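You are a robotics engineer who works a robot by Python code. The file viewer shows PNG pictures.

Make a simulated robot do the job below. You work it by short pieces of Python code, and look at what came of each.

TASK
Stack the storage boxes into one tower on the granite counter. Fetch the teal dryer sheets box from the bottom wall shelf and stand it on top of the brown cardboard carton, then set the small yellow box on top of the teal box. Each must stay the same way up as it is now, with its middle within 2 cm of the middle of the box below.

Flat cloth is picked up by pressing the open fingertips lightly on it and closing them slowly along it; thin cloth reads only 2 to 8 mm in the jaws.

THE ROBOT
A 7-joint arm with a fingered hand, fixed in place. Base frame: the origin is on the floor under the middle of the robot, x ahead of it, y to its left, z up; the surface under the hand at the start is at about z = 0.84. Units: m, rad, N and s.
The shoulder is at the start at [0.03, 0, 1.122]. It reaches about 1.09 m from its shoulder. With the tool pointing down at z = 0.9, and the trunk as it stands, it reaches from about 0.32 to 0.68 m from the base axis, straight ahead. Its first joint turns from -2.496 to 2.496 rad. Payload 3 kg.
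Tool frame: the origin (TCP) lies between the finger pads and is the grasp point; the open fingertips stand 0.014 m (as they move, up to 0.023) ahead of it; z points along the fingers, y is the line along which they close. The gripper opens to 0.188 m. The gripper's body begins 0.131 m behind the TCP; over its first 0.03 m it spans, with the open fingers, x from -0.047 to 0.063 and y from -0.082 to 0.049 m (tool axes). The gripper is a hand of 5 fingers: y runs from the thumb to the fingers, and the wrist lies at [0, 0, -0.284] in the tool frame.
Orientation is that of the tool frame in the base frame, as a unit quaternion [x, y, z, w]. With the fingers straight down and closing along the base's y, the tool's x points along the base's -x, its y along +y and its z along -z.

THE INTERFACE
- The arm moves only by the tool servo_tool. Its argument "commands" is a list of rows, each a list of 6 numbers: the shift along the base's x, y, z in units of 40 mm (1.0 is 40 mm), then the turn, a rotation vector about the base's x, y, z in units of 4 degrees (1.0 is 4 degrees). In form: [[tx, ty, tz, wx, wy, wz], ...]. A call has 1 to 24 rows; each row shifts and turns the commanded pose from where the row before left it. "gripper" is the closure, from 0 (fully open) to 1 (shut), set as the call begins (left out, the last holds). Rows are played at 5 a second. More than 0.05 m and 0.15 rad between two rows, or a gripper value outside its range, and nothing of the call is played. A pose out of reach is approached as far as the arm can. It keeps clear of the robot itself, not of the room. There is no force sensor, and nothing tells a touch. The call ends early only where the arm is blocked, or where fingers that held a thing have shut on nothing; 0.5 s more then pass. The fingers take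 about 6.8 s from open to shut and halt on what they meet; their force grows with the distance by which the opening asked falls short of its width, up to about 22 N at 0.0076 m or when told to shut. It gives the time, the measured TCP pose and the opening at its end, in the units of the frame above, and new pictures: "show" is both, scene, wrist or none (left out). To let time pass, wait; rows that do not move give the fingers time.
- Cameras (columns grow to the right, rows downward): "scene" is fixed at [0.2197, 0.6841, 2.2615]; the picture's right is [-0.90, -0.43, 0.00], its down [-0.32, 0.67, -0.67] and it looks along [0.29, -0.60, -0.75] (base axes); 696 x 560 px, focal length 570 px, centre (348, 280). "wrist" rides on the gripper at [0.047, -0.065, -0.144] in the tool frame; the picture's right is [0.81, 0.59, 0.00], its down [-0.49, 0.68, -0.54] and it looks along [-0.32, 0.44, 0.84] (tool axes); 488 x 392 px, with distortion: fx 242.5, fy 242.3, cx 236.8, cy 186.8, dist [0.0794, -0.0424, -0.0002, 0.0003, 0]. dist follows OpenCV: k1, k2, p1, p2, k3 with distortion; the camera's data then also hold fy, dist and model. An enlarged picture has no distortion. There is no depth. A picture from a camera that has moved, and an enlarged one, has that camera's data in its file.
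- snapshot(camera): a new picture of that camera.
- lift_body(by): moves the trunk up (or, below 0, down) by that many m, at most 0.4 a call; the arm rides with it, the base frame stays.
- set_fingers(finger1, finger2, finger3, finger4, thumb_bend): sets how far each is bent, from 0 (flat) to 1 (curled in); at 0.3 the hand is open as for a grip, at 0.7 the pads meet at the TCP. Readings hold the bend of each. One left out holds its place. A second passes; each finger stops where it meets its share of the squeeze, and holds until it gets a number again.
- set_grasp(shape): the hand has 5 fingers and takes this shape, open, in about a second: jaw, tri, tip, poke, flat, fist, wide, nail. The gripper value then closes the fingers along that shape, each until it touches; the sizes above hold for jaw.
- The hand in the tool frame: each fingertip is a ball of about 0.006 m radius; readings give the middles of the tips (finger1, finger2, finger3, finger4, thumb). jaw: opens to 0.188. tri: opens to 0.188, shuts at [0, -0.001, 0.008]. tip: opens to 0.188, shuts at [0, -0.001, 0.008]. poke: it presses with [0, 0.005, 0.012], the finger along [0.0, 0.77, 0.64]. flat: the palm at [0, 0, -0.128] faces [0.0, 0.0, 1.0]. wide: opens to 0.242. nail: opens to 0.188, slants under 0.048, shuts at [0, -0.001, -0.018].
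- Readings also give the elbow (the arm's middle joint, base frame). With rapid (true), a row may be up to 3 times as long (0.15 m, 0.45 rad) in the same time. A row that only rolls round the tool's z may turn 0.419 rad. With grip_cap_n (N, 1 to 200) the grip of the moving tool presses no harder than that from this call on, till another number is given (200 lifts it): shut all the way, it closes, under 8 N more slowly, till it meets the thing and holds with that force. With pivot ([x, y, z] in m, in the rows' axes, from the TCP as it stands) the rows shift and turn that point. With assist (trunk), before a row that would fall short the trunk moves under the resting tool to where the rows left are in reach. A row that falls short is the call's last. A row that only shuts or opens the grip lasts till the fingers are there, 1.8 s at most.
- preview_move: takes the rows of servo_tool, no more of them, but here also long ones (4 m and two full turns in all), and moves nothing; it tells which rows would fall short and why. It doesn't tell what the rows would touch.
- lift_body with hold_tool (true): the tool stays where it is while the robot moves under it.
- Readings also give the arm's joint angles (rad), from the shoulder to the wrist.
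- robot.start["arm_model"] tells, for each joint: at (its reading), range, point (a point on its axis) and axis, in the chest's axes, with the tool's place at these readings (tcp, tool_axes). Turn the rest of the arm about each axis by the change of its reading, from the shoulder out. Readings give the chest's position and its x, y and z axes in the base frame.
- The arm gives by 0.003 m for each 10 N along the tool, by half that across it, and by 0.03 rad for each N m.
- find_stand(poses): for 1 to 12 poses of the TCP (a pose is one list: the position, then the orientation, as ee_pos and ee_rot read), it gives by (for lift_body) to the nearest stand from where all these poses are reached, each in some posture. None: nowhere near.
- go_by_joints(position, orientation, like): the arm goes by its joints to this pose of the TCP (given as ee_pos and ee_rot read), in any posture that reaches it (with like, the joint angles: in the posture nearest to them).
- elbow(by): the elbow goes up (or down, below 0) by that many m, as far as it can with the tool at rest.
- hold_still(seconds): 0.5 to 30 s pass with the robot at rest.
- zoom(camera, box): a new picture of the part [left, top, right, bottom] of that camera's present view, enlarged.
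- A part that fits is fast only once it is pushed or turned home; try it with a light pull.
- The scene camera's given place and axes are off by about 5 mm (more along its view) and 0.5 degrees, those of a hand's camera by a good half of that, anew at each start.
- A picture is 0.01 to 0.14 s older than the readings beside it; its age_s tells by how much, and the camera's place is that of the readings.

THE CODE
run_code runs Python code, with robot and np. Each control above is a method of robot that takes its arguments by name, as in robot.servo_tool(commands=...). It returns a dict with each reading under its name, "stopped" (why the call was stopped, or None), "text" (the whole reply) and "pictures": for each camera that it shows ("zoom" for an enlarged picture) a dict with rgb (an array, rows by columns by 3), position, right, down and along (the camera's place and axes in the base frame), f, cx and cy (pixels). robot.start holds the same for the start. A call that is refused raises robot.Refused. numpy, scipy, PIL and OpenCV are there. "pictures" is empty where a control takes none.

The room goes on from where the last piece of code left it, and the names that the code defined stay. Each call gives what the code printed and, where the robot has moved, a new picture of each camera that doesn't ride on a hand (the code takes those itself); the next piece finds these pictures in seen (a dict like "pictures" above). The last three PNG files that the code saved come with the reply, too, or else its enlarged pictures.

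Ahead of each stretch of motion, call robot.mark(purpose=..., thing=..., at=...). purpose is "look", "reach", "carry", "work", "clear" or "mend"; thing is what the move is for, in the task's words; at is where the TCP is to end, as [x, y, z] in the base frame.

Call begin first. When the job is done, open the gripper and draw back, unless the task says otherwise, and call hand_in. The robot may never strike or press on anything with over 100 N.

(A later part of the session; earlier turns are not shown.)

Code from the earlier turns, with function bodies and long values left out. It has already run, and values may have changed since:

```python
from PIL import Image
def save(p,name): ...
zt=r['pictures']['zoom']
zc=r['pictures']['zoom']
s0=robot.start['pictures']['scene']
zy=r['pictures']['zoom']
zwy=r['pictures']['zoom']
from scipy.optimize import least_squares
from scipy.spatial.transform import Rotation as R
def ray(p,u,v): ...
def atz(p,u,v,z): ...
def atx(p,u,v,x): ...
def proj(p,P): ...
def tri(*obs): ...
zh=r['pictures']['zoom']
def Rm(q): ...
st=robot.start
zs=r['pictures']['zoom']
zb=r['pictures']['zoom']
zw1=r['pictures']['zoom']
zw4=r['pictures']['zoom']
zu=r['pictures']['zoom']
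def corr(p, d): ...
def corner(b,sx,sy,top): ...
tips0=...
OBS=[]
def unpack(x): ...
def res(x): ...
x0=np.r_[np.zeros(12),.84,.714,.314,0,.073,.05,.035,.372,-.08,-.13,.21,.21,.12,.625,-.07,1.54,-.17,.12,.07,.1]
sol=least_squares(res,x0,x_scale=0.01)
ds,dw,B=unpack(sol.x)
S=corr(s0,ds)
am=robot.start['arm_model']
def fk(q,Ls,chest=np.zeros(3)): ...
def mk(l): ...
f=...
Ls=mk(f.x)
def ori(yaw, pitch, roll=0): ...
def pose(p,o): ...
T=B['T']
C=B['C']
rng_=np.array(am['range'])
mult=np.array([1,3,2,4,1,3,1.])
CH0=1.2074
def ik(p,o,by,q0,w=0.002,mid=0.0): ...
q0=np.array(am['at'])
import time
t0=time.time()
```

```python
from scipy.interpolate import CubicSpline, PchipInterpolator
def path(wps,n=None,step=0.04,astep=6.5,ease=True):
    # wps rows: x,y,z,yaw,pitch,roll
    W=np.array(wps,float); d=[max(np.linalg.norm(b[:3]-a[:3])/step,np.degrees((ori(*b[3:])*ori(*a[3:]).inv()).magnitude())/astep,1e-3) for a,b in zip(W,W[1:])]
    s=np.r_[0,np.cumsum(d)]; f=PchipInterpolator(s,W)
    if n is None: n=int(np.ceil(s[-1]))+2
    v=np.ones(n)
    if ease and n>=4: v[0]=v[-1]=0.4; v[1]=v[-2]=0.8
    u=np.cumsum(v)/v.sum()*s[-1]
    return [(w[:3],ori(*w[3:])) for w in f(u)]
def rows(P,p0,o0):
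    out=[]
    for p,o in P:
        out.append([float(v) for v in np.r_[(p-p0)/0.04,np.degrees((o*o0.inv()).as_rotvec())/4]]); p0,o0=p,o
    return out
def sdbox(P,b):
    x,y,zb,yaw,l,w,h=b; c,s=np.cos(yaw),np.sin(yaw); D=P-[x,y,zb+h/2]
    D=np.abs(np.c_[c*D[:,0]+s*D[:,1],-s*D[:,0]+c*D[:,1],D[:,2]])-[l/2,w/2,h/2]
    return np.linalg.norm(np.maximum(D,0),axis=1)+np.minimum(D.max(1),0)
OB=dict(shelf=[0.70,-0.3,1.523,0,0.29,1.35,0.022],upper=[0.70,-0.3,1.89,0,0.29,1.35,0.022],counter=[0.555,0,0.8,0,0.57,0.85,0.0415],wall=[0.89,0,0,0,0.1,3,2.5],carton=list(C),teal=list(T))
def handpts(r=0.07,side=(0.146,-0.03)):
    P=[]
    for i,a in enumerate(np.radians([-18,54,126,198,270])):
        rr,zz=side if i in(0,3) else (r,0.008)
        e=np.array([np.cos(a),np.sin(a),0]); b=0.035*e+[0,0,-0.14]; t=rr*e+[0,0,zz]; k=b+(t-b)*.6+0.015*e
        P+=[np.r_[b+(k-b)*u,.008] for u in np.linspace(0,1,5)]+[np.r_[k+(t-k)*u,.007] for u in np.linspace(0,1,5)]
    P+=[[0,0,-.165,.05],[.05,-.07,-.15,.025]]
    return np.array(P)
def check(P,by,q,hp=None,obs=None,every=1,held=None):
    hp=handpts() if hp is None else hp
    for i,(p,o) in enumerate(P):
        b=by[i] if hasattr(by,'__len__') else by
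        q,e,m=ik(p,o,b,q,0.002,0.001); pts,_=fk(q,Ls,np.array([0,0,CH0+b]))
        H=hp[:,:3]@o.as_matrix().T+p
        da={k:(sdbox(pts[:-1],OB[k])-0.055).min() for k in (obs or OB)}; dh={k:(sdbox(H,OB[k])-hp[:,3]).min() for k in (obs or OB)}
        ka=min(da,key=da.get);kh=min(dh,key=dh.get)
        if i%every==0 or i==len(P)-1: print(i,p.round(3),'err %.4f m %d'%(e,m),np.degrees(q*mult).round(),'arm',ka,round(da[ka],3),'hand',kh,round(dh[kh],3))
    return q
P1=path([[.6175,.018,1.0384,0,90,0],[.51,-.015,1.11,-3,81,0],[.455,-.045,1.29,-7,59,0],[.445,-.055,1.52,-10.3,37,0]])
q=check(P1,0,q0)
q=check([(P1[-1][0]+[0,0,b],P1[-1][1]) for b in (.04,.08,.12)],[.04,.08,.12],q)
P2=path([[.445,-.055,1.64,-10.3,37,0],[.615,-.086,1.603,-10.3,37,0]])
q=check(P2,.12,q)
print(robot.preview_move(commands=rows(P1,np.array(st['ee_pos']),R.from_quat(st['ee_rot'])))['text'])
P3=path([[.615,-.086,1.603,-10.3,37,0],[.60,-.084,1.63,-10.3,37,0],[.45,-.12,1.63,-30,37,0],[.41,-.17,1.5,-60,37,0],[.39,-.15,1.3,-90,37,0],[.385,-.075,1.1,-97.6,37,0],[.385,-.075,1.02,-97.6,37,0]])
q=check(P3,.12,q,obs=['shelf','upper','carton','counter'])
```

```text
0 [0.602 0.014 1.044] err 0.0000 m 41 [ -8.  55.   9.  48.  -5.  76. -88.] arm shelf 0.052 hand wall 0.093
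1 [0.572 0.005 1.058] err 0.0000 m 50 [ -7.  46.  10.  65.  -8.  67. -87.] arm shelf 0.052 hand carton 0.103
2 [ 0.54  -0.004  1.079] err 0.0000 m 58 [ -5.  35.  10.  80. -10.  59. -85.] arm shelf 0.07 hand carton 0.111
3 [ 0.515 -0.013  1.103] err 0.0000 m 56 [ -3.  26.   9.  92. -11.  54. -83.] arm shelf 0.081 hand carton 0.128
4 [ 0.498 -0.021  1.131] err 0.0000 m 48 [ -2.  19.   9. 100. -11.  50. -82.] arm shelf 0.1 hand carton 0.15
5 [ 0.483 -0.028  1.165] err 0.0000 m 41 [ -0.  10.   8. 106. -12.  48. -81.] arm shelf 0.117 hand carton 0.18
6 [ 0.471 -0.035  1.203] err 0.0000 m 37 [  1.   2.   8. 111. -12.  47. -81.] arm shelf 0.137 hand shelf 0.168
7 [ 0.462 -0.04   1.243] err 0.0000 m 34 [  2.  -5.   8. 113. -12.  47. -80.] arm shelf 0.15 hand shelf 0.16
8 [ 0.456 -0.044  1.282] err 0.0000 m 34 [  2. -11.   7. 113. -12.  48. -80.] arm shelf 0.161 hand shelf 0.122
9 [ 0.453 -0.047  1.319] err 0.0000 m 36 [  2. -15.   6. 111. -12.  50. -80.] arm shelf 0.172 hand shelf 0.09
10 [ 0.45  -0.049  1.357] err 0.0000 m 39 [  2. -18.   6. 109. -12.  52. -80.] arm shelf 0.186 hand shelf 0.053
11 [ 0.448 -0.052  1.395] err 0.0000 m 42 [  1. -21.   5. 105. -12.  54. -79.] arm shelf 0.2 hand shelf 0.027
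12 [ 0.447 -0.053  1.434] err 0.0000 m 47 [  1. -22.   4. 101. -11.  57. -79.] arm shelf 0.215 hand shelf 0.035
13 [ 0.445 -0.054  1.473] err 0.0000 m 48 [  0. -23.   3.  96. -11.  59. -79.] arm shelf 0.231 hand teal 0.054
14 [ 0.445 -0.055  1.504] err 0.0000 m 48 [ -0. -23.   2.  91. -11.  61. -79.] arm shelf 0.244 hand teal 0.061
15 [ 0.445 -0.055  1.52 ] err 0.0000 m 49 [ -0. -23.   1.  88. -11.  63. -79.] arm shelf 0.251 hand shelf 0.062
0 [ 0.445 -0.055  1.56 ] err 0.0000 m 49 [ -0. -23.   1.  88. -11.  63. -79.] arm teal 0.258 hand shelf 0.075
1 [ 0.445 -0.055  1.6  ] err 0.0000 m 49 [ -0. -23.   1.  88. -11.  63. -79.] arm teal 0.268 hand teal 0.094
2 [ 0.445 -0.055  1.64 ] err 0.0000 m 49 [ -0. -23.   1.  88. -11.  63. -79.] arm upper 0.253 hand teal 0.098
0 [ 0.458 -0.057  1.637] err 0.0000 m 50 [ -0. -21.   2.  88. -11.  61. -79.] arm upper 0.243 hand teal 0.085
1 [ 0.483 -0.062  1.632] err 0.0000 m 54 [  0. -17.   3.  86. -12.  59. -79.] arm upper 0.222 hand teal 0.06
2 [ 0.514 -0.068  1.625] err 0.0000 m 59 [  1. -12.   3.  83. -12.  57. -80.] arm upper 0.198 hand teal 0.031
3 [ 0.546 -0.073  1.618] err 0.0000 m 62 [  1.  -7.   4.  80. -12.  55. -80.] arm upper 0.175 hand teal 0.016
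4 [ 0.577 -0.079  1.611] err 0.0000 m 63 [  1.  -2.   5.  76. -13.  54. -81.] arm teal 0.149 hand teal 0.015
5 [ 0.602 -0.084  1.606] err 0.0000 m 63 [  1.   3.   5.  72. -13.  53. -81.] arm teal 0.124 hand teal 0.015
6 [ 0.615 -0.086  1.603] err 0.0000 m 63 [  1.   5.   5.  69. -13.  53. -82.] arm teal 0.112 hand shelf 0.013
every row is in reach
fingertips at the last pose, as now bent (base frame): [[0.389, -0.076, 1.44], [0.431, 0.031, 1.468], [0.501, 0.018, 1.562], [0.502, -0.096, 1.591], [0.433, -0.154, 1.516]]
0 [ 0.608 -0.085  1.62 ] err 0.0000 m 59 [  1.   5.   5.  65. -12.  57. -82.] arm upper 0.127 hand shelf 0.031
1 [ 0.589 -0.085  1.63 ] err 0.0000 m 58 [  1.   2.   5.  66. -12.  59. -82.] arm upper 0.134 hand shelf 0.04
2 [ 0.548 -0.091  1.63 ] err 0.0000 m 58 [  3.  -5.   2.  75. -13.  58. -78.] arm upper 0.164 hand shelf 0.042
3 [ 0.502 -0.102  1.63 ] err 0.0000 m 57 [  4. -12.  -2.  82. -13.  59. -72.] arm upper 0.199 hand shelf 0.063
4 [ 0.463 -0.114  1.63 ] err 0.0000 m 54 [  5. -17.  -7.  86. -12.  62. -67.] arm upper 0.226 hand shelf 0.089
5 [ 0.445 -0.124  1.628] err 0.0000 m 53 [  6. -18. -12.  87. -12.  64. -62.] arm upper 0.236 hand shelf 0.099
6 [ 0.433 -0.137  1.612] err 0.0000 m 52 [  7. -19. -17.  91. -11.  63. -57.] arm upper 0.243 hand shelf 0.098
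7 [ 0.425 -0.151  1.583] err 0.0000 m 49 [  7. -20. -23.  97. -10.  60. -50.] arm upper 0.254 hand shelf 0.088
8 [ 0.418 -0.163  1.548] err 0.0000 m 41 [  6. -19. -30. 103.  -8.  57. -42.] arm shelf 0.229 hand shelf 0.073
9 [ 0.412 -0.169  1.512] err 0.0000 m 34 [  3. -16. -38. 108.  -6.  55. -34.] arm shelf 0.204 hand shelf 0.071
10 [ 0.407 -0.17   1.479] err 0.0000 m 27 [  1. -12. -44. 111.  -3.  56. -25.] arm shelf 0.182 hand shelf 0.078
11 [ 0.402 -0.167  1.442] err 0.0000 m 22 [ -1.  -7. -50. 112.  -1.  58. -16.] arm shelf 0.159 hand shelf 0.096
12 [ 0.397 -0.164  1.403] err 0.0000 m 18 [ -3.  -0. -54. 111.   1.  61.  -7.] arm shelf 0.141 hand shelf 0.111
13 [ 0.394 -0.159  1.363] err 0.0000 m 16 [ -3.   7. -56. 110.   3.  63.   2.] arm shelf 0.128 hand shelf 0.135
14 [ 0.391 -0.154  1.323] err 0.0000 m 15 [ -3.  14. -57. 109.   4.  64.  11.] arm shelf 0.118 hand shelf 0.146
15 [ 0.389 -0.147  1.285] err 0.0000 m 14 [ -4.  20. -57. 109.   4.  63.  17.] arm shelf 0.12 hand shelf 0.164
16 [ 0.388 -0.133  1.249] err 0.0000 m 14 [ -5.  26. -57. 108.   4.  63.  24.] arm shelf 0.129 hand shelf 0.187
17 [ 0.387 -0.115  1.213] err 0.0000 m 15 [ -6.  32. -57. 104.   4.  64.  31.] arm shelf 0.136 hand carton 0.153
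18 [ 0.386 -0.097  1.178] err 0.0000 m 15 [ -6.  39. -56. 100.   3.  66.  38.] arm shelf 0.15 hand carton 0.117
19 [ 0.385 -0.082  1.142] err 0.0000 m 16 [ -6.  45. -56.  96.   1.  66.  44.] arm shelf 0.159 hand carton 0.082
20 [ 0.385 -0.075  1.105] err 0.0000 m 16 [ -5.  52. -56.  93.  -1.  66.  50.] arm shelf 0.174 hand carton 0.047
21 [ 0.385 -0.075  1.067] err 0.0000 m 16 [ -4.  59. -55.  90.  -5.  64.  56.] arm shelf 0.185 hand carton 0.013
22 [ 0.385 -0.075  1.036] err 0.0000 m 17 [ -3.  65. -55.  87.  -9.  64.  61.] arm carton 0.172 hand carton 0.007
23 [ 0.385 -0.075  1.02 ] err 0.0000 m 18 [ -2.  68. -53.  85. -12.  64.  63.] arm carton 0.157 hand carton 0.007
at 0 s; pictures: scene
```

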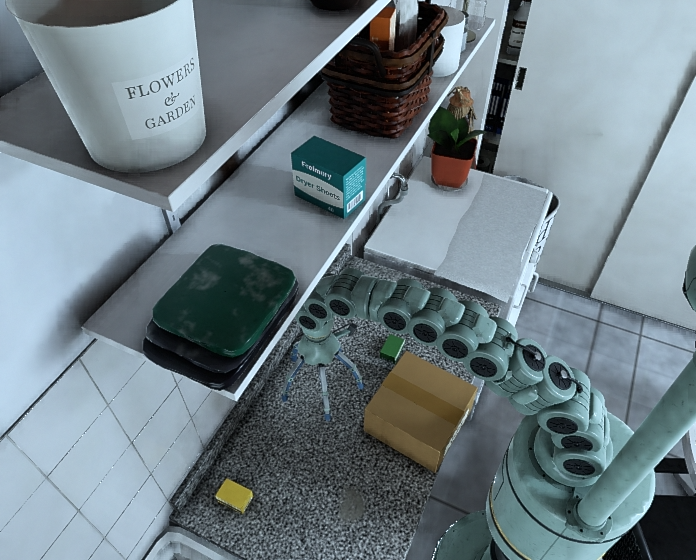

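```python
robot.mark(purpose='reach',thing='teal dryer sheets box',at=[0.615,-0.086,1.61])
r=robot.set_grasp(shape='tri'); print(r['text']); cur=r
r=robot.zoom(camera='scene',box=[250,290,410,430]); zh2=r['pictures']['zoom']; save(zh2,'zh.png')
r=robot.snapshot(camera='wrist'); w1=r['pictures']['wrist']; save(w1,'w0.png')
```

```text
t: 0.9
ee_pos: [0.6175, 0.0179, 1.0384]
ee_rot: [0.001, 1.0, 0.0, 0.001]
gripper_width: 0.1878
shape: tri
bend: [0.0, 0.3, 0.3, 0.0, 0.3]
fingertips: [[0.1359, -0.0438, -0.016], [0.0583, 0.0813, 0.008], [-0.0589, 0.0809, 0.0086], [-0.1359, -0.0441, -0.0155], [0.0004, -0.1, 0.0082]]
joint angles: [-0.131, 0.353, 0.07, 0.166, -0.07, 0.473, -1.552]
elbow: [0.4255, 0.0122, 1.4282]
trunk travel left (down, up): [-0.23, 0.26]
chest position: [0.0002, -0.0009, 1.2074]
chest axes: [[1.0, 0.0, 0.0], [0.0, 1.0, 0.0], [0.0, 0.0, 1.0]]
at 1 s; pictures: scene, zh.png, w0.png
```

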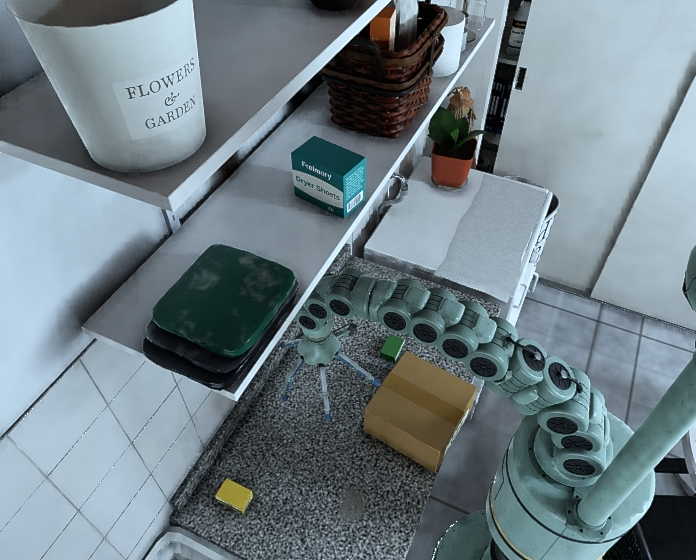

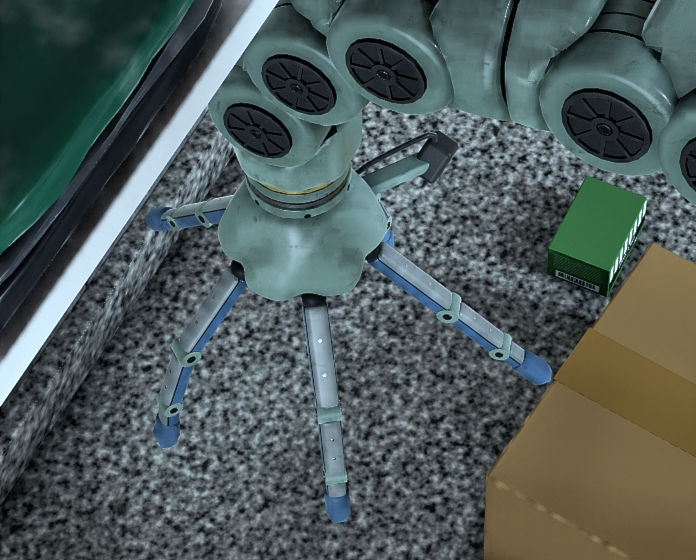

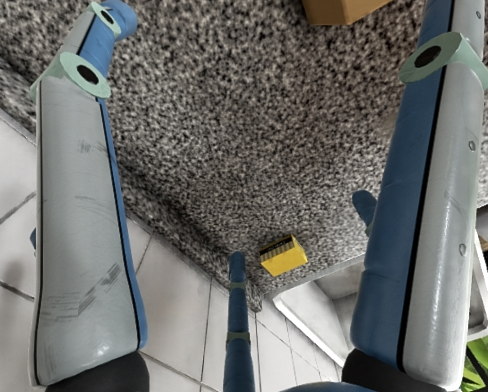

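```python
hp=handpts(0.1,(0.143,-0.016))
P1=path([[.6175,.018,1.0384,0,90,0],[.50,-.012,1.11,-3,82,0],[.425,-.04,1.26,-7,66,0],[.405,-.048,1.43,-10.3,52,0]])
q=check(P1,0,q0,hp)
q=check([(P1[-1][0]+[0,0,b],P1[-1][1]) for b in (.02,.04,.08,.12,.23)],[.02,.04,.08,.12,.23],q,hp)
P2=path([[.405,-.048,1.66,-10.3,52,0],[.615,-.086,1.623,-10.3,52,0]])
q=check(P2,.23,q,hp)
print(robot.preview_move(commands=rows(P1,np.array(st['ee_pos']),R.from_quat(st['ee_rot'])))['text'])
hp2=handpts(0.045,(0.143,-0.016))
P3=path([[.615,-.086,1.623,-10.3,52,0],[.60,-.084,1.65,-10.3,52,0],[.46,-.10,1.65,-25,52,0],[.39,-.14,1.55,-55,52,0],[.385,-.09,1.36,-97.6,52,0]])
q=check(P3,.23,q,hp2,obs=['shelf','upper','carton','counter'])
```

```text
0 [0.603 0.015 1.044] err 0.0000 m 40 [ -8.  56.   9.  47.  -5.  76. -88.] arm shelf 0.052 hand carton 0.091
1 [0.575 0.008 1.056] err 0.0000 m 48 [ -7.  47.  10.  62.  -7.  68. -87.] arm shelf 0.051 hand carton 0.1
2 [0.544 0.    1.074] err 0.0000 m 55 [ -6.  38.  10.  77.  -9.  61. -85.] arm shelf 0.064 hand carton 0.11
3 [ 0.516 -0.007  1.094] err 0.0000 m 59 [ -4.  29.  10.  89. -10.  56. -83.] arm shelf 0.077 hand carton 0.121
4 [ 0.494 -0.014  1.117] err 0.0000 m 50 [ -2.  21.   9.  97. -11.  53. -82.] arm shelf 0.094 hand carton 0.142
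5 [ 0.474 -0.021  1.144] err 0.0000 m 43 [ -1.  13.   9. 105. -11.  51. -81.] arm shelf 0.117 hand carton 0.164
6 [ 0.455 -0.028  1.176] err 0.0000 m 37 [  0.   5.   8. 110. -12.  50. -81.] arm shelf 0.134 hand shelf 0.186
7 [ 0.44  -0.034  1.21 ] err 0.0000 m 34 [  1.  -2.   8. 113. -12.  50. -81.] arm shelf 0.157 hand shelf 0.18
8 [ 0.428 -0.039  1.245] err 0.0000 m 33 [  2.  -9.   8. 114. -12.  52. -80.] arm shelf 0.169 hand shelf 0.176
9 [ 0.421 -0.041  1.279] err 0.0000 m 35 [  2. -13.   7. 113. -11.  55. -80.] arm shelf 0.179 hand shelf 0.146
10 [ 0.415 -0.044  1.314] err 0.0000 m 37 [  2. -17.   6. 110. -11.  58. -80.] arm shelf 0.192 hand shelf 0.12
11 [ 0.41  -0.046  1.349] err 0.0000 m 41 [  1. -20.   5. 106. -11.  62. -80.] arm shelf 0.206 hand shelf 0.093
12 [ 0.407 -0.047  1.385] err 0.0000 m 46 [  1. -22.   4. 101. -10.  66. -79.] arm shelf 0.22 hand shelf 0.065
13 [ 0.405 -0.048  1.415] err 0.0000 m 47 [ -0. -22.   3.  96. -10.  70. -79.] arm shelf 0.231 hand shelf 0.054
14 [ 0.405 -0.048  1.43 ] err 0.0000 m 45 [ -0. -22.   3.  94. -10.  71. -79.] arm shelf 0.237 hand shelf 0.055
0 [ 0.405 -0.048  1.45 ] err 0.0000 m 45 [ -0. -22.   3.  94. -10.  71. -79.] arm shelf 0.242 hand shelf 0.055
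1 [ 0.405 -0.048  1.47 ] err 0.0000 m 45 [ -0. -22.   3.  94. -10.  71. -79.] arm shelf 0.248 hand shelf 0.059
2 [ 0.405 -0.048  1.51 ] err 0.0000 m 45 [ -0. -22.   3.  94. -10.  71. -79.] arm teal 0.257 hand teal 0.067
3 [ 0.405 -0.048  1.55 ] err 0.0000 m 45 [ -0. -22.   3.  94. -10.  71. -79.] arm teal 0.265 hand teal 0.067
4 [ 0.405 -0.048  1.66 ] err 0.0000 m 45 [ -0. -22.   3.  94. -10.  71. -79.] arm upper 0.236 hand teal 0.13
0 [ 0.418 -0.05   1.658] err 0.0000 m 46 [ -0. -20.   3.  93. -10.  70. -79.] arm upper 0.223 hand teal 0.118
1 [ 0.444 -0.055  1.653] err 0.0000 m 48 [  0. -16.   4.  90. -10.  68. -80.] arm upper 0.199 hand teal 0.094
2 [ 0.477 -0.061  1.647] err 0.0000 m 50 [  1. -10.   5.  87. -11.  66. -80.] arm upper 0.168 hand teal 0.068
3 [ 0.51  -0.067  1.642] err 0.0000 m 51 [  1.  -5.   5.  82. -11.  65. -81.] arm upper 0.139 hand teal 0.05
4 [ 0.543 -0.073  1.636] err 0.0000 m 52 [  1.   1.   6.  76. -11.  65. -82.] arm upper 0.112 hand teal 0.046
5 [ 0.576 -0.079  1.63 ] err 0.0000 m 51 [  1.   7.   6.  70. -11.  65. -83.] arm upper 0.087 hand shelf 0.036
6 [ 0.602 -0.084  1.625] err 0.0000 m 51 [  1.  12.   7.  64. -11.  66. -83.] arm upper 0.07 hand shelf 0.031
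7 [ 0.615 -0.086  1.623] err 0.0000 m 50 [  1.  15.   7.  61. -11.  66. -84.] arm upper 0.063 hand shelf 0.029
every row is in reach
fingertips at the last pose, as now bent (base frame): [[0.282, -0.07, 1.36], [0.378, 0.04, 1.388], [0.47, 0.024, 1.46], [0.493, -0.108, 1.527], [0.392, -0.146, 1.424]]
0 [ 0.609 -0.085  1.64 ] err 0.0000 m 46 [  1.  15.   7.  57. -11.  70. -84.] arm upper 0.055 hand shelf 0.065
1 [ 0.59  -0.084  1.65 ] err 0.0000 m 45 [  1.  12.   6.  59. -11.  71. -84.] arm upper 0.064 hand shelf 0.075
2 [ 0.551 -0.087  1.65 ] err 0.0000 m 47 [  2.   4.   5.  69. -11.  69. -80.] arm upper 0.097 hand shelf 0.076
3 [ 0.506 -0.092  1.65 ] err 0.0000 m 48 [  3.  -4.   2.  79. -11.  68. -75.] arm upper 0.136 hand shelf 0.091
4 [ 0.469 -0.098  1.65 ] err 0.0000 m 48 [  4.  -9.  -2.  85. -11.  69. -70.] arm upper 0.167 hand shelf 0.112
5 [ 0.447 -0.105  1.647] err 0.0000 m 47 [  5. -12.  -5.  88. -10.  69. -66.] arm upper 0.184 hand shelf 0.124
6 [ 0.427 -0.115  1.632] err 0.0000 m 49 [  6. -15.  -9.  94. -10.  67. -60.] arm upper 0.201 hand shelf 0.123
7 [ 0.41  -0.126  1.609] err 0.0000 m 46 [  6. -17. -13. 101.  -9.  64. -54.] arm upper 0.216 hand shelf 0.119
8 [ 0.397 -0.135  1.582] err 0.0000 m 40 [  5. -17. -18. 107.  -7.  61. -47.] arm upper 0.229 hand shelf 0.116
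9 [ 0.391 -0.14   1.556] err 0.0000 m 36 [  3. -16. -24. 112.  -5.  59. -40.] arm upper 0.235 hand shelf 0.115
10 [ 0.389 -0.14   1.532] err 0.0000 m 34 [  2. -13. -29. 113.  -3.  58. -32.] arm shelf 0.232 hand shelf 0.115
11 [ 0.388 -0.137  1.508] err 0.0000 m 33 [  0.  -9. -34. 114.  -0.  59. -25.] arm shelf 0.208 hand shelf 0.117
12 [ 0.387 -0.133  1.482] err 0.0000 m 33 [ -1.  -4. -38. 114.   2.  59. -17.] arm shelf 0.184 hand shelf 0.119
13 [ 0.386 -0.127  1.455] err 0.0000 m 30 [ -2.   1. -42. 113.   5.  60. -10.] arm shelf 0.16 hand shelf 0.118
14 [ 0.385 -0.119  1.426] err 0.0000 m 27 [ -2.   6. -45. 111.   7.  62.  -2.] arm shelf 0.137 hand shelf 0.122
15 [ 0.385 -0.107  1.397] err 0.0000 m 24 [ -2.  12. -47. 107.  10.  65.   6.] arm shelf 0.117 hand shelf 0.119
16 [ 0.385 -0.096  1.372] err 0.0000 m 23 [ -1.  17. -49. 104.  11.  67.  13.] arm shelf 0.103 hand shelf 0.112
17 [ 0.385 -0.09   1.36 ] err 0.0000 m 23 [ -1.  19. -49. 102.  11.  68.  16.] arm shelf 0.097 hand shelf 0.11
at 1 s; pictures: scene
```

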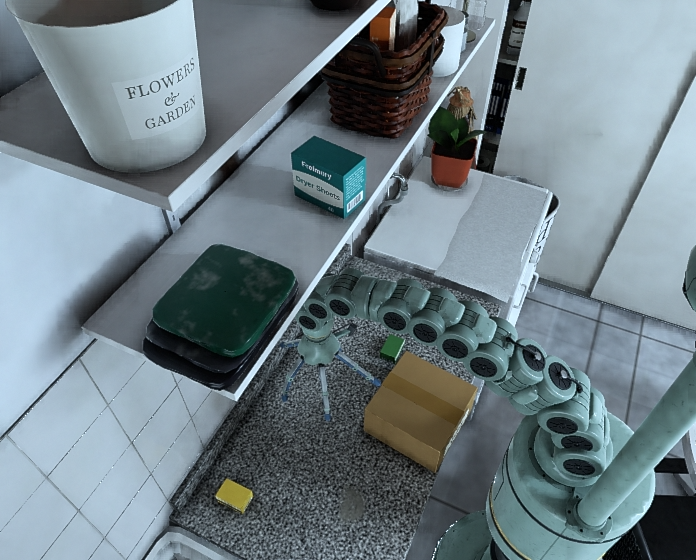

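```python
def go(P,**kw):
    global cur
    cur=robot.servo_tool(commands=rows(P,np.array(cur['ee_pos']),R.from_quat(cur['ee_rot'])),**kw); print(cur['text']); return cur
robot.mark(purpose='reach',thing='teal dryer sheets box',at=[0.615,-0.086,1.623])
r=go(P1,show='wrist'); w2=r['pictures']['wrist']; st2=r
Image.fromarray(w2['rgb']).resize((976,784),Image.LANCZOS).save('w.png')
def tipsW(s): return np.array(s['fingertips'])@Rm(s['ee_rot']).T+s['ee_pos']
uv=proj(S,tipsW(r)); print(uv)
c=uv.mean(0); zh3=robot.zoom(camera='scene',box=[int(c[0]-100),int(c[1]-80),int(c[0]+100),int(c[1]+80)])['pictures']['zoom']; save(zh3,'zh.png'); print(proj(corr(zh3,ds),tipsW(r)))
```

```text
t: 4.3
ee_pos: [0.4045, -0.047, 1.4305]
ee_rot: [0.084, 0.944, -0.029, 0.319]
gripper_width: 0.1877
shape: tri
bend: [0.0, 0.3, 0.3, 0.0, 0.3]
fingertips: [[0.1359, -0.0438, -0.016], [0.0583, 0.0813, 0.008], [-0.0589, 0.0809, 0.0086], [-0.1359, -0.0441, -0.0155], [0.0004, -0.1, 0.0082]]
joint angles: [0.012, -0.127, 0.016, 0.403, -0.138, 0.422, -1.405]
elbow: [0.0123, -0.0053, 1.652]
joints allow a turn about the tool's z of: [0.698, -2.443]
trunk travel left (down, up): [-0.23, 0.26]
chest position: [0.0005, -0.0007, 1.2076]
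chest axes: [[1.0, 0.0, -0.0003], [0.0, 1.0, -0.0001], [0.0003, 0.0001, 1.0]]
[[484.7794 321.343 ]
 [420.9288 336.2574]
 [381.2272 290.055 ]
 [398.0455 217.4723]
 [448.4136 257.5226]]
[[552.5683 409.9665]
 [330.3795 461.8659]
 [192.2248 301.0897]
 [250.7494  48.5145]
 [426.0218 187.8826]]
at 4 s; pictures: scene, w.png, zh.png
```

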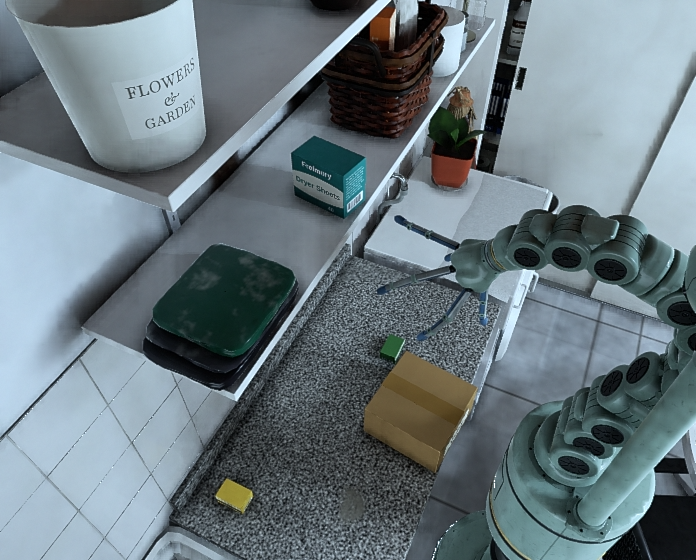

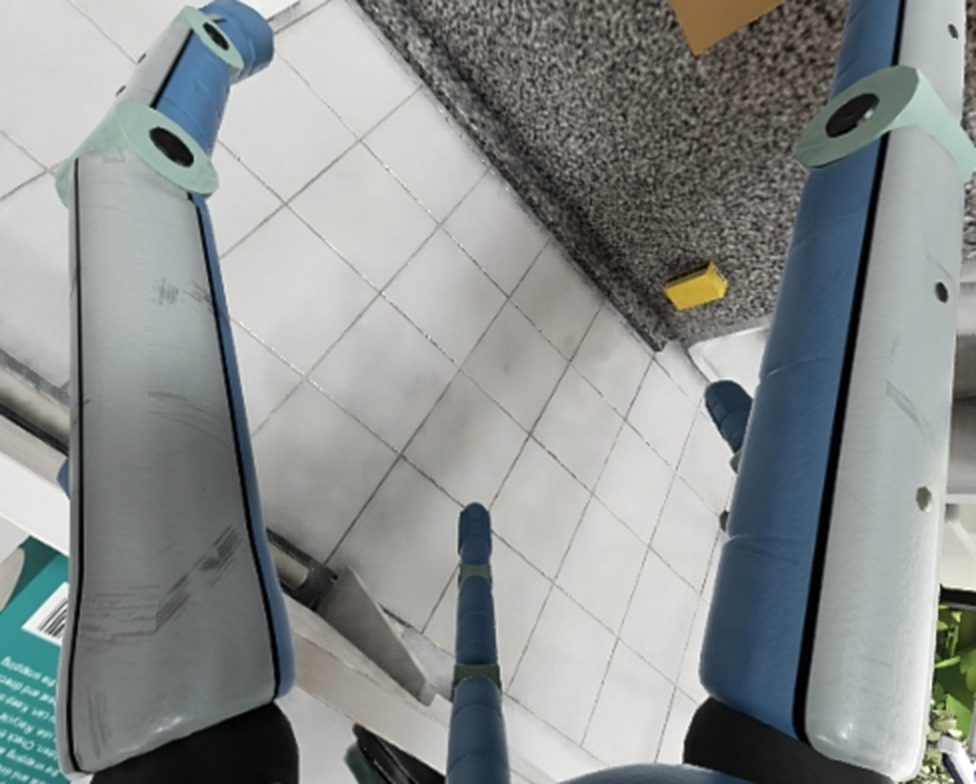

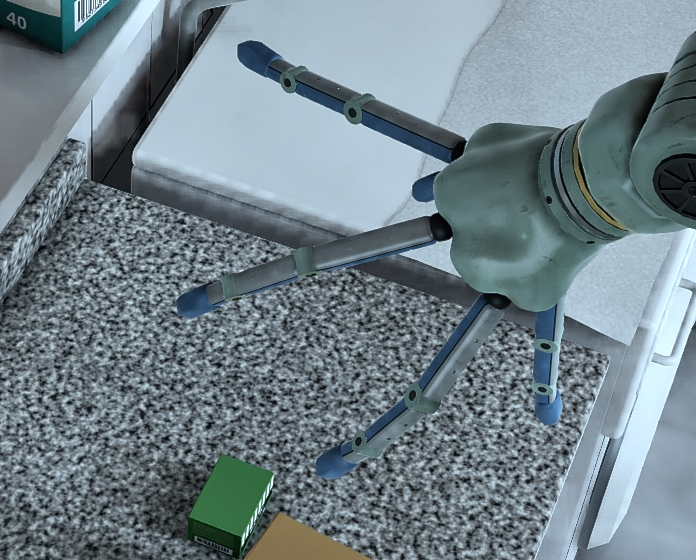

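```python
def Z(cam,box,name=None):
    p=robot.zoom(camera=cam,box=[int(v) for v in box])['pictures']['zoom']
    if name: save(p,name)
    return p
z2y=Z('wrist',[308,112,388,176]); z2c=Z('wrist',[320,0,400,64]); z2t=Z('wrist',[0,260,80,324])
Image.fromarray(np.hstack([z2y['rgb'],z2c['rgb'],z2t['rgb']])).save('z2.png')
for i,uv in enumerate([(549,413),(328,467),(188,306),(249,53),(424,191)]): OBS.append(('s',zh3,'P',tipsW(st2)[i],uv,2.5))
cur=robot.lift_body(by=0.23); print(cur['text']); st3=cur
w3=robot.snapshot(camera='wrist')['pictures']['wrist']
Image.fromarray(w3['rgb']).resize((976,784),Image.LANCZOS).save('w.png')
KS=[(sx,sy,t) for t in (1,0) for sx,sy in ((1,1),(-1,1),(-1,-1),(1,-1))]
uv=proj(w3,[corner(T,*k) for k in KS]); print(uv*2)
c=uv.mean(0); z3t=Z('wrist',[c[0]-80,c[1]-64,c[0]+80,c[1]+64]); Image.fromarray(z3t['rgb']).resize((976,784),Image.LANCZOS).save('z3t.png')
print(proj(z3t,[corner(T,*k) for k in KS])*2)
```

```text
t: 7.5
ee_pos: [0.4036, -0.0462, 1.6602]
ee_rot: [0.085, 0.943, -0.029, 0.321]
gripper_width: 0.1877
shape: tri
bend: [0.0, 0.3, 0.3, 0.0, 0.3]
fingertips: [[0.1359, -0.0438, -0.016], [0.0583, 0.0813, 0.008], [-0.0589, 0.0809, 0.0086], [-0.1359, -0.0441, -0.0155], [0.0004, -0.1, 0.0082]]
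joint angles: [0.021, -0.127, 0.012, 0.405, -0.126, 0.419, -1.414]
elbow: [0.0113, -0.002, 1.8803]
trunk travel left (down, up): [-0.46, 0.03]
chest position: [-0.0004, 0.0001, 1.4375]
chest axes: [[1.0, 0.0, 0.0001], [0.0, 1.0, -0.0001], [-0.0001, 0.0001, 1.0]]
[[288.0234 390.0201]
 [353.388  384.2723]
 [269.8645 305.0519]
 [218.3349 330.0751]
 [360.1194 310.7134]
 [434.1231 286.2   ]
 [370.4107 208.2336]
 [304.0117 251.2592]]
[[371.2803 641.0404]
 [568.8586 623.6327]
 [317.6921 381.9391]
 [164.4804 458.8667]
 [589.8007 397.6099]
 [816.7199 321.677 ]
 [623.2888  85.881 ]
 [421.4018 217.7862]]
at 7 s; pictures: scene, z2.png, w.png, z3t.png
```

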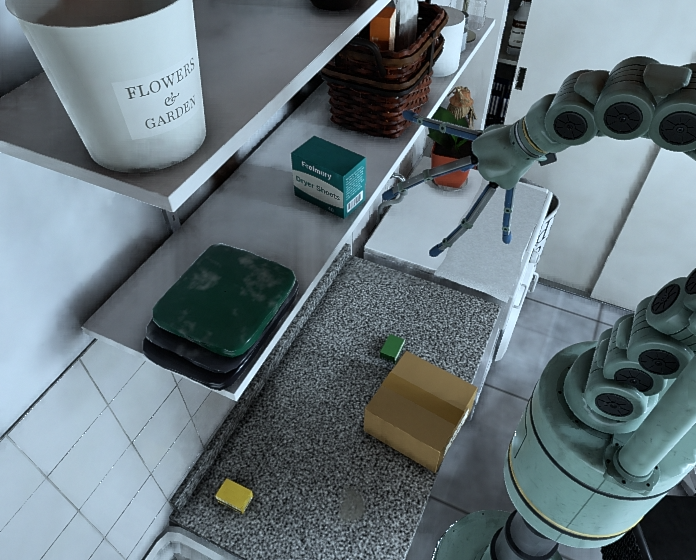

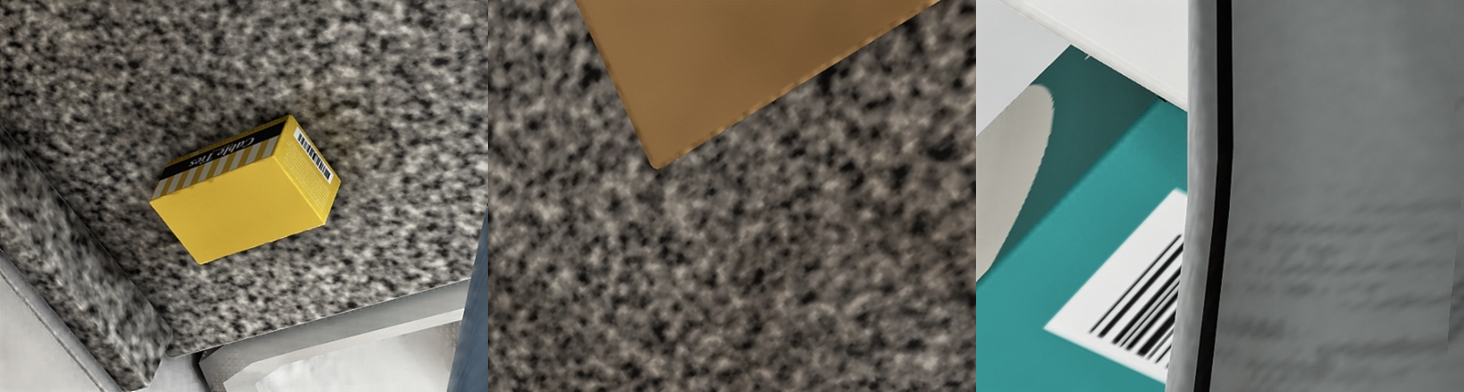

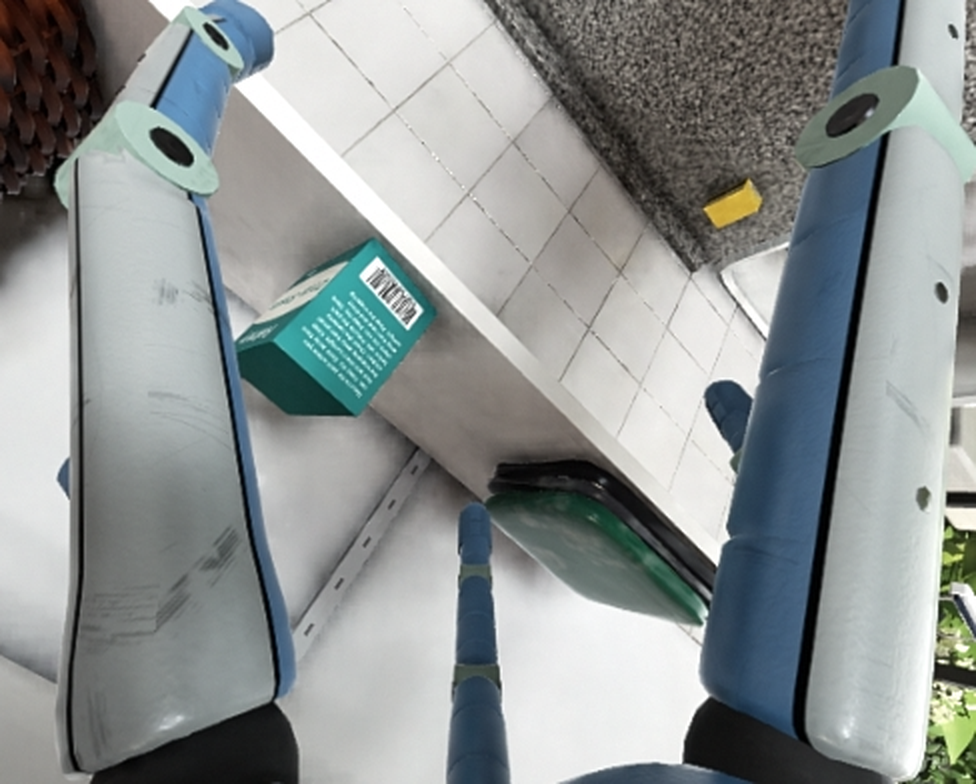

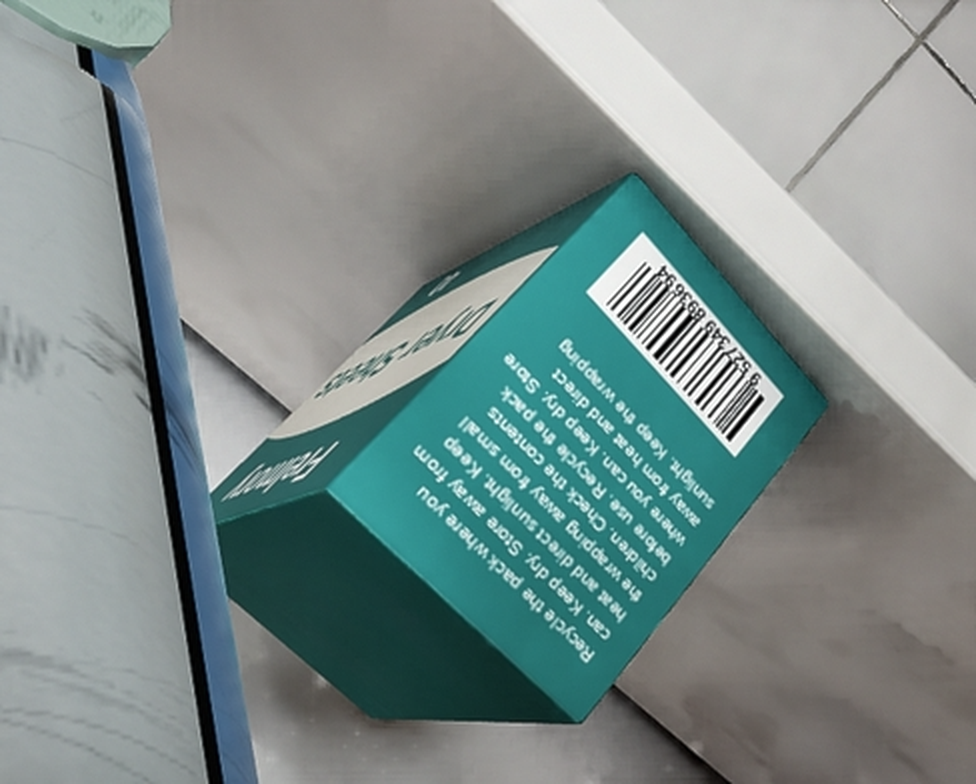

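```python
for k,uv in [((1,1,1),(371,718)),((-1,1,1),(581,725)),((-1,-1,1),(328,489)),((-1,1,0),(830,406)),((-1,-1,0),(635,171)),((1,-1,0),(421,290))]: OBS.append(('w',z3t,'T',k,(uv[0]/2,uv[1]/2),1.5))
for k,uv in [((1,-1,1),(149,202)),((-1,-1,1),(274,157)),((-1,1,1),(326,225)),((1,1,1),(200,265)),((-1,-1,0),(291,113)),((1,-1,0),(168,162)),((-1,1,0),(341,181))]: OBS.append(('w',z2y,'Y',k,uv,3))
OBS.append(('w',z2c,'C',(1,1,1),(655-488,171),4))
sol=least_squares(res,sol.x,x_scale=0.01); ds,dw,B=unpack(sol.x); T=B['T'];C=B['C'];Y=B['Y']; S=corr(s0,ds)
print(ds,dw,B,sol.cost); print(sol.fun.round(1))
print(np.sqrt(np.diag(np.linalg.inv(sol.jac.T@sol.jac))))
p=atz(corr(zs,ds),173,351,T[2]); f=atz(corr(zs,ds),514,503,T[2]); print('shelf back corner',p,'front',f,'under',atx(corr(zs,ds),517,517,f[0]),'upper',atx(corr(zu,ds),294,343,f[0]),atx(corr(zu,ds),299,367,f[0]))
print('edge by wrist',atz(corr(z3t,dw),493/2,0,T[2]),atz(corr(z3t,dw),976/2,485/2,T[2]))
print('wall',atz(corr(zb,ds),204,411,B['Y'][2]),atz(corr(zb,ds),221,384,B['Y'][2]),atz(corr(zb,ds),240,393,B['Y'][2]))
uv=proj(S,tipsW(cur));c=uv.mean(0); zh4=Z('scene',[c[0]-110,c[1]-90,c[0]+110,c[1]+90],'zh.png'); print(proj(corr(zh4,ds),tipsW(cur)))
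```

```text
[ 0.0005 -0.0053 -0.0088  0.0061 -0.0029  0.0018] [-0.0016  0.0014 -0.0005  0.0004  0.0053  0.0021] {'Y': array([ 0.7171,  0.3099,  0.8407, -0.0018,  0.0733,  0.0497,  0.0337]), 'C': array([ 0.3806, -0.0912,  0.8407, -0.1283,  0.2169,  0.2199,  0.1194]), 'T': array([ 0.6241, -0.0741,  1.5598, -0.1813,  0.1189,  0.0691,  0.0986])} 18.614485939075124
[ 0.1 -1.3 -1.1  0.9 -0.4  0.3 -0.6  0.6 -0.2  0.1  1.3  0.5  0.2  0.7 -0.9  0.1 -0.5 -0.6  0.5 -0.6  0.3  0.2 -0.8  0.2 -0.3  0.3  0.2  1.2  0.3  1.1  0.7
  0.   0.3 -1.4 -0.4 -0.2  0.3 -0.3 -0.3  0.5  0.9  0.2 -0.1  0.8 -0.1  0.5 -0.7  0.3 -0.1 -0.  -0.9 -0.6  0.1  0.2  0.9  0.7 -0.1 -0.3 -0.2  0.2 -0.3  0.2
 -1.  -0.1 -0.1 -0.6 -0.  -0.6  0.2 -0.3  0.5  0.9 -0.2 -0.3  0.  -0.8 -0.8  0.3  0.3 -0.4 -0.7  0.4 -0.5 -0.7  0.9 -0.1 -0.   1.  -0.6  1.   1.3  0.5  0.1
 -0.3 -0.4 -0.  -0.1 -0.5 -0.1  0.6  1.2 -0.7  0.1 -0.2 -0.3 -0.8  0.1 -0.4  0.3 -0.1 -0.2  0.  -0.1 -0.1  0.4  0.2 -0.1  0.4]
[0.0026 0.0026 0.0025 0.0021 0.0021 0.0017 0.0008 0.001  0.0012 0.0023 0.0018 0.0021 0.0012 0.0009 0.0009 0.0057 0.0005 0.0005 0.0007 0.001  0.0015 0.0057
 0.0014 0.0022 0.0023 0.001  0.0009 0.001  0.0037 0.0006 0.0005 0.0005]
shelf back corner [0.8338 0.3742 1.5598] front [0.5503 0.374  1.5598] under [0.5503 0.3749 1.5438] upper [0.5503 0.3834 1.9283] [0.5503 0.385  1.9126]
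edge by wrist [ 0.5504 -0.1402  1.5598] [0.5521 0.006  1.5598]
wall [0.8399 0.4197 0.8407] [0.8407 0.3993 0.8407] [0.8247 0.3986 0.8407]
[[557.7401 422.6961]
 [328.8558 459.9536]
 [185.324  285.5253]
 [247.4686  32.8002]
 [426.0945 199.6591]]
at 7 s; pictures: zh.png
```

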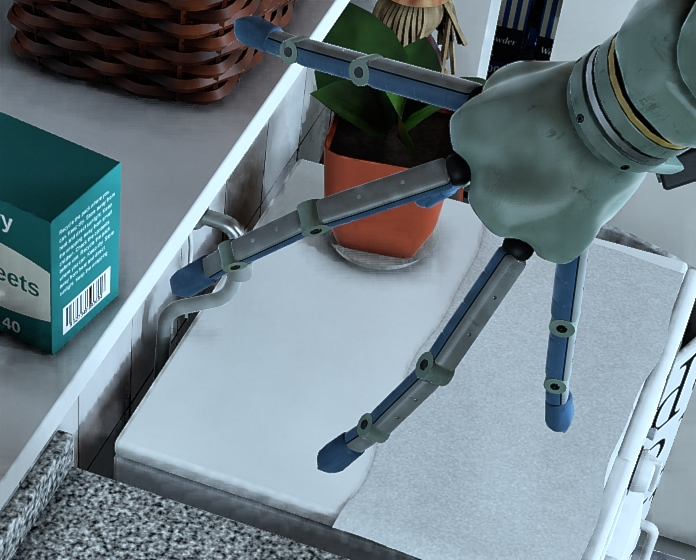

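```python
OB.update(shelf=[0.695,-0.3,1.54,0,0.29,1.35,0.02],upper=[0.695,-0.3,1.90,0,0.29,1.35,0.03],carton=list(C),teal=list(T))
ty=np.degrees(T[3]); Rz=R.from_euler('z',T[3]).as_matrix()
G=np.array(T[:3])+Rz@[-0.016,0.004,0.075]; print(G)
P2=path([list(cur['ee_pos'])+[-10.3,52.4,0],list(G)+[ty,52,0]],n=10)
q=check(P2,.23,np.array(cur['joint angles']),handpts(0.066,(0.143,-0.016)),every=3)
pv=robot.preview_move(commands=rows(P2,np.array(cur['ee_pos']),R.from_quat(cur['ee_rot'])))['text']; print(pv)
if pv.startswith('every row'):
    robot.mark(purpose='reach',thing='teal dryer sheets box',at=[float(v) for v in G])
    r=go(P2,gripper=0.38,show='wrist'); w4=r['pictures']['wrist']; save(w4,'w.png')
    Z('scene',[260,80,440,240],'z.png')
```

```text
[ 0.609  -0.0672  1.6348]
0 [ 0.413 -0.047  1.659] err 0.0000 m 45 [  1. -21.   1.  92.  -7.  71. -81.] arm upper 0.223 hand teal 0.106
3 [ 0.482 -0.054  1.651] err 0.0000 m 49 [  2.  -9.   2.  84.  -8.  67. -81.] arm upper 0.161 hand teal 0.044
6 [ 0.555 -0.062  1.641] err 0.0000 m 50 [  2.   4.   3.  72.  -8.  67. -82.] arm upper 0.099 hand teal 0.012
9 [ 0.609 -0.067  1.635] err 0.0000 m 48 [  2.  14.   3.  59.  -8.  69. -83.] arm upper 0.062 hand teal 0.016
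every row is in reach
fingertips at the last pose, as now bent (base frame): [[0.488, -0.091, 1.564], [0.584, 0.019, 1.593], [0.675, 0.002, 1.666], [0.698, -0.129, 1.733], [0.598, -0.167, 1.63]]
t: 9.9
ee_pos: [0.6105, -0.0676, 1.6345]
ee_rot: [0.083, 0.942, -0.029, 0.324]
gripper_width: 0.1161
shape: tri
bend: [0.04, 0.45, 0.45, 0.0, 0.45]
fingertips: [[0.1292, -0.0417, -0.0101], [0.0379, 0.0516, 0.0073], [-0.0388, 0.0514, 0.0063], [-0.1347, -0.0443, -0.0159], [-0.0002, -0.0638, 0.0083]]
joint angles: [0.009, 0.086, 0.037, 0.255, -0.161, 0.403, -1.44]
elbow: [0.2145, -0.0188, 1.8618]
joints allow a turn about the tool's z of: [4.712, -1.745]
trunk travel left (down, up): [-0.46, 0.03]
chest position: [0.0006, -0.0009, 1.437]
chest axes: [[1.0, 0.0, -0.0002], [0.0, 1.0, 0.0001], [0.0002, -0.0001, 1.0]]
at 10 s; pictures: scene, w.png, z.png
```

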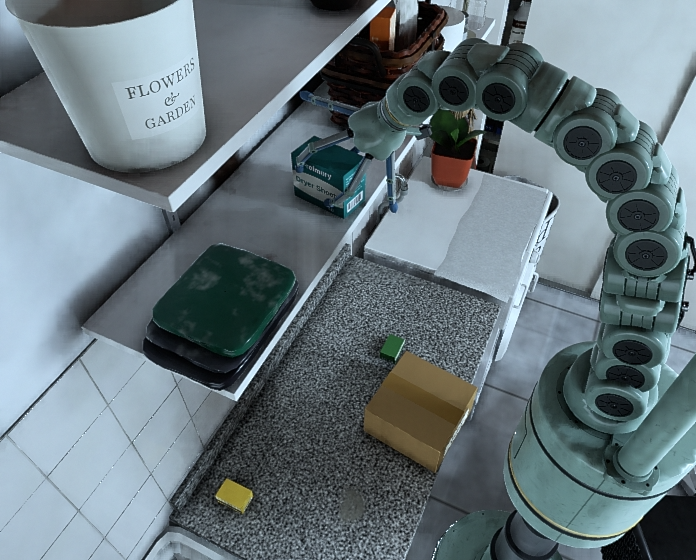

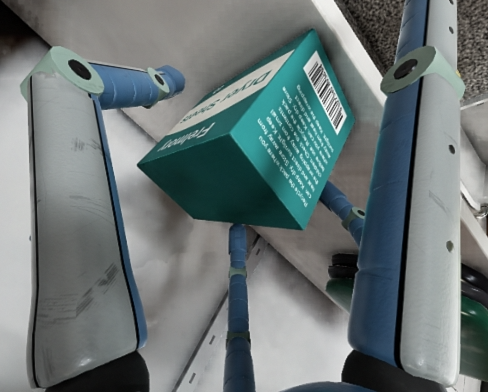

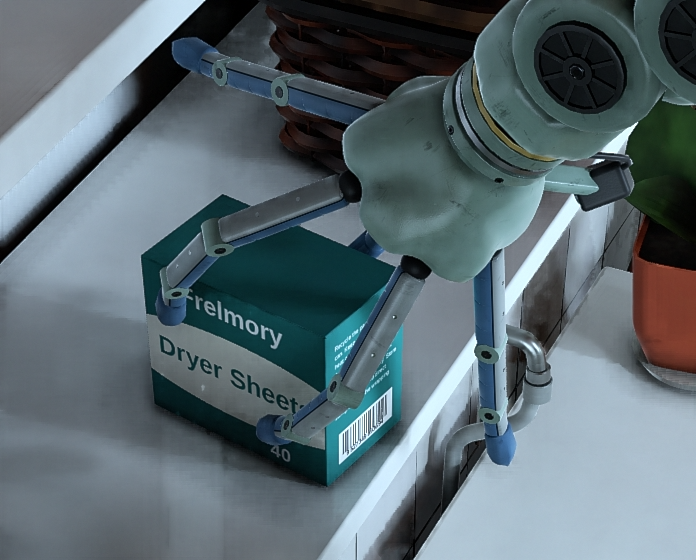

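```python
print(proj(corr(w4,dw),[corner(T,*k) for k in KS]))
print((tipsW(cur)-T[:3])@Rz)
cur=robot.servo_tool(commands=[[0]*6],gripper=1.0,grip_cap_n=16,show='wrist'); print(cur['text']); w5=cur['pictures']['wrist']; save(w5,'w.png')
print((tipsW(cur)-T[:3])@Rz)
Z('scene',[260,80,440,240],'z.png');
```

```text
[[193.9479 219.3376]
 [304.0695 230.2686]
 [228.8236 132.5812]
 [135.7951 165.5506]
 [245.0924 149.0928]
 [354.5407 120.5086]
 [312.7551  27.8875]
 [205.1334  96.04  ]]
[[-0.1223 -0.0384  0.0033]
 [-0.0402  0.0553  0.0456]
 [ 0.0197  0.0555  0.0936]
 [ 0.0821 -0.0398  0.1702]
 [-0.0089 -0.0599  0.0684]]
t: 12.4
ee_pos: [0.6102, -0.0671, 1.6342]
ee_rot: [0.083, 0.942, -0.03, 0.325]
gripper_width: 0.0728
shape: tri
bend: [0.11, 0.55, 0.55, 0.12, 0.55]
fingertips: [[0.1207, -0.0389, -0.0038], [0.0259, 0.0343, 0.0071], [-0.0245, 0.0346, 0.0064], [-0.1202, -0.0388, -0.0032], [0.0006, -0.0423, 0.0073]]
joint angles: [0.009, 0.084, 0.037, 0.257, -0.161, 0.401, -1.438]
elbow: [0.2143, -0.0227, 1.8644]
joints allow a turn about the tool's z of: [4.712, -1.745]
trunk travel left (down, up): [-0.46, 0.03]
chest position: [0.0003, -0.0007, 1.437]
chest axes: [[1.0, 0.0, 0.0], [0.0, 1.0, 0.0], [0.0, 0.0, 1.0]]
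[[-0.112  -0.0352  0.0031]
 [-0.031   0.0385  0.0528]
 [ 0.0082  0.0391  0.0844]
 [ 0.0779 -0.0338  0.1512]
 [-0.0107 -0.038   0.0684]]
at 12 s; pictures: scene, w.png, z.png
```

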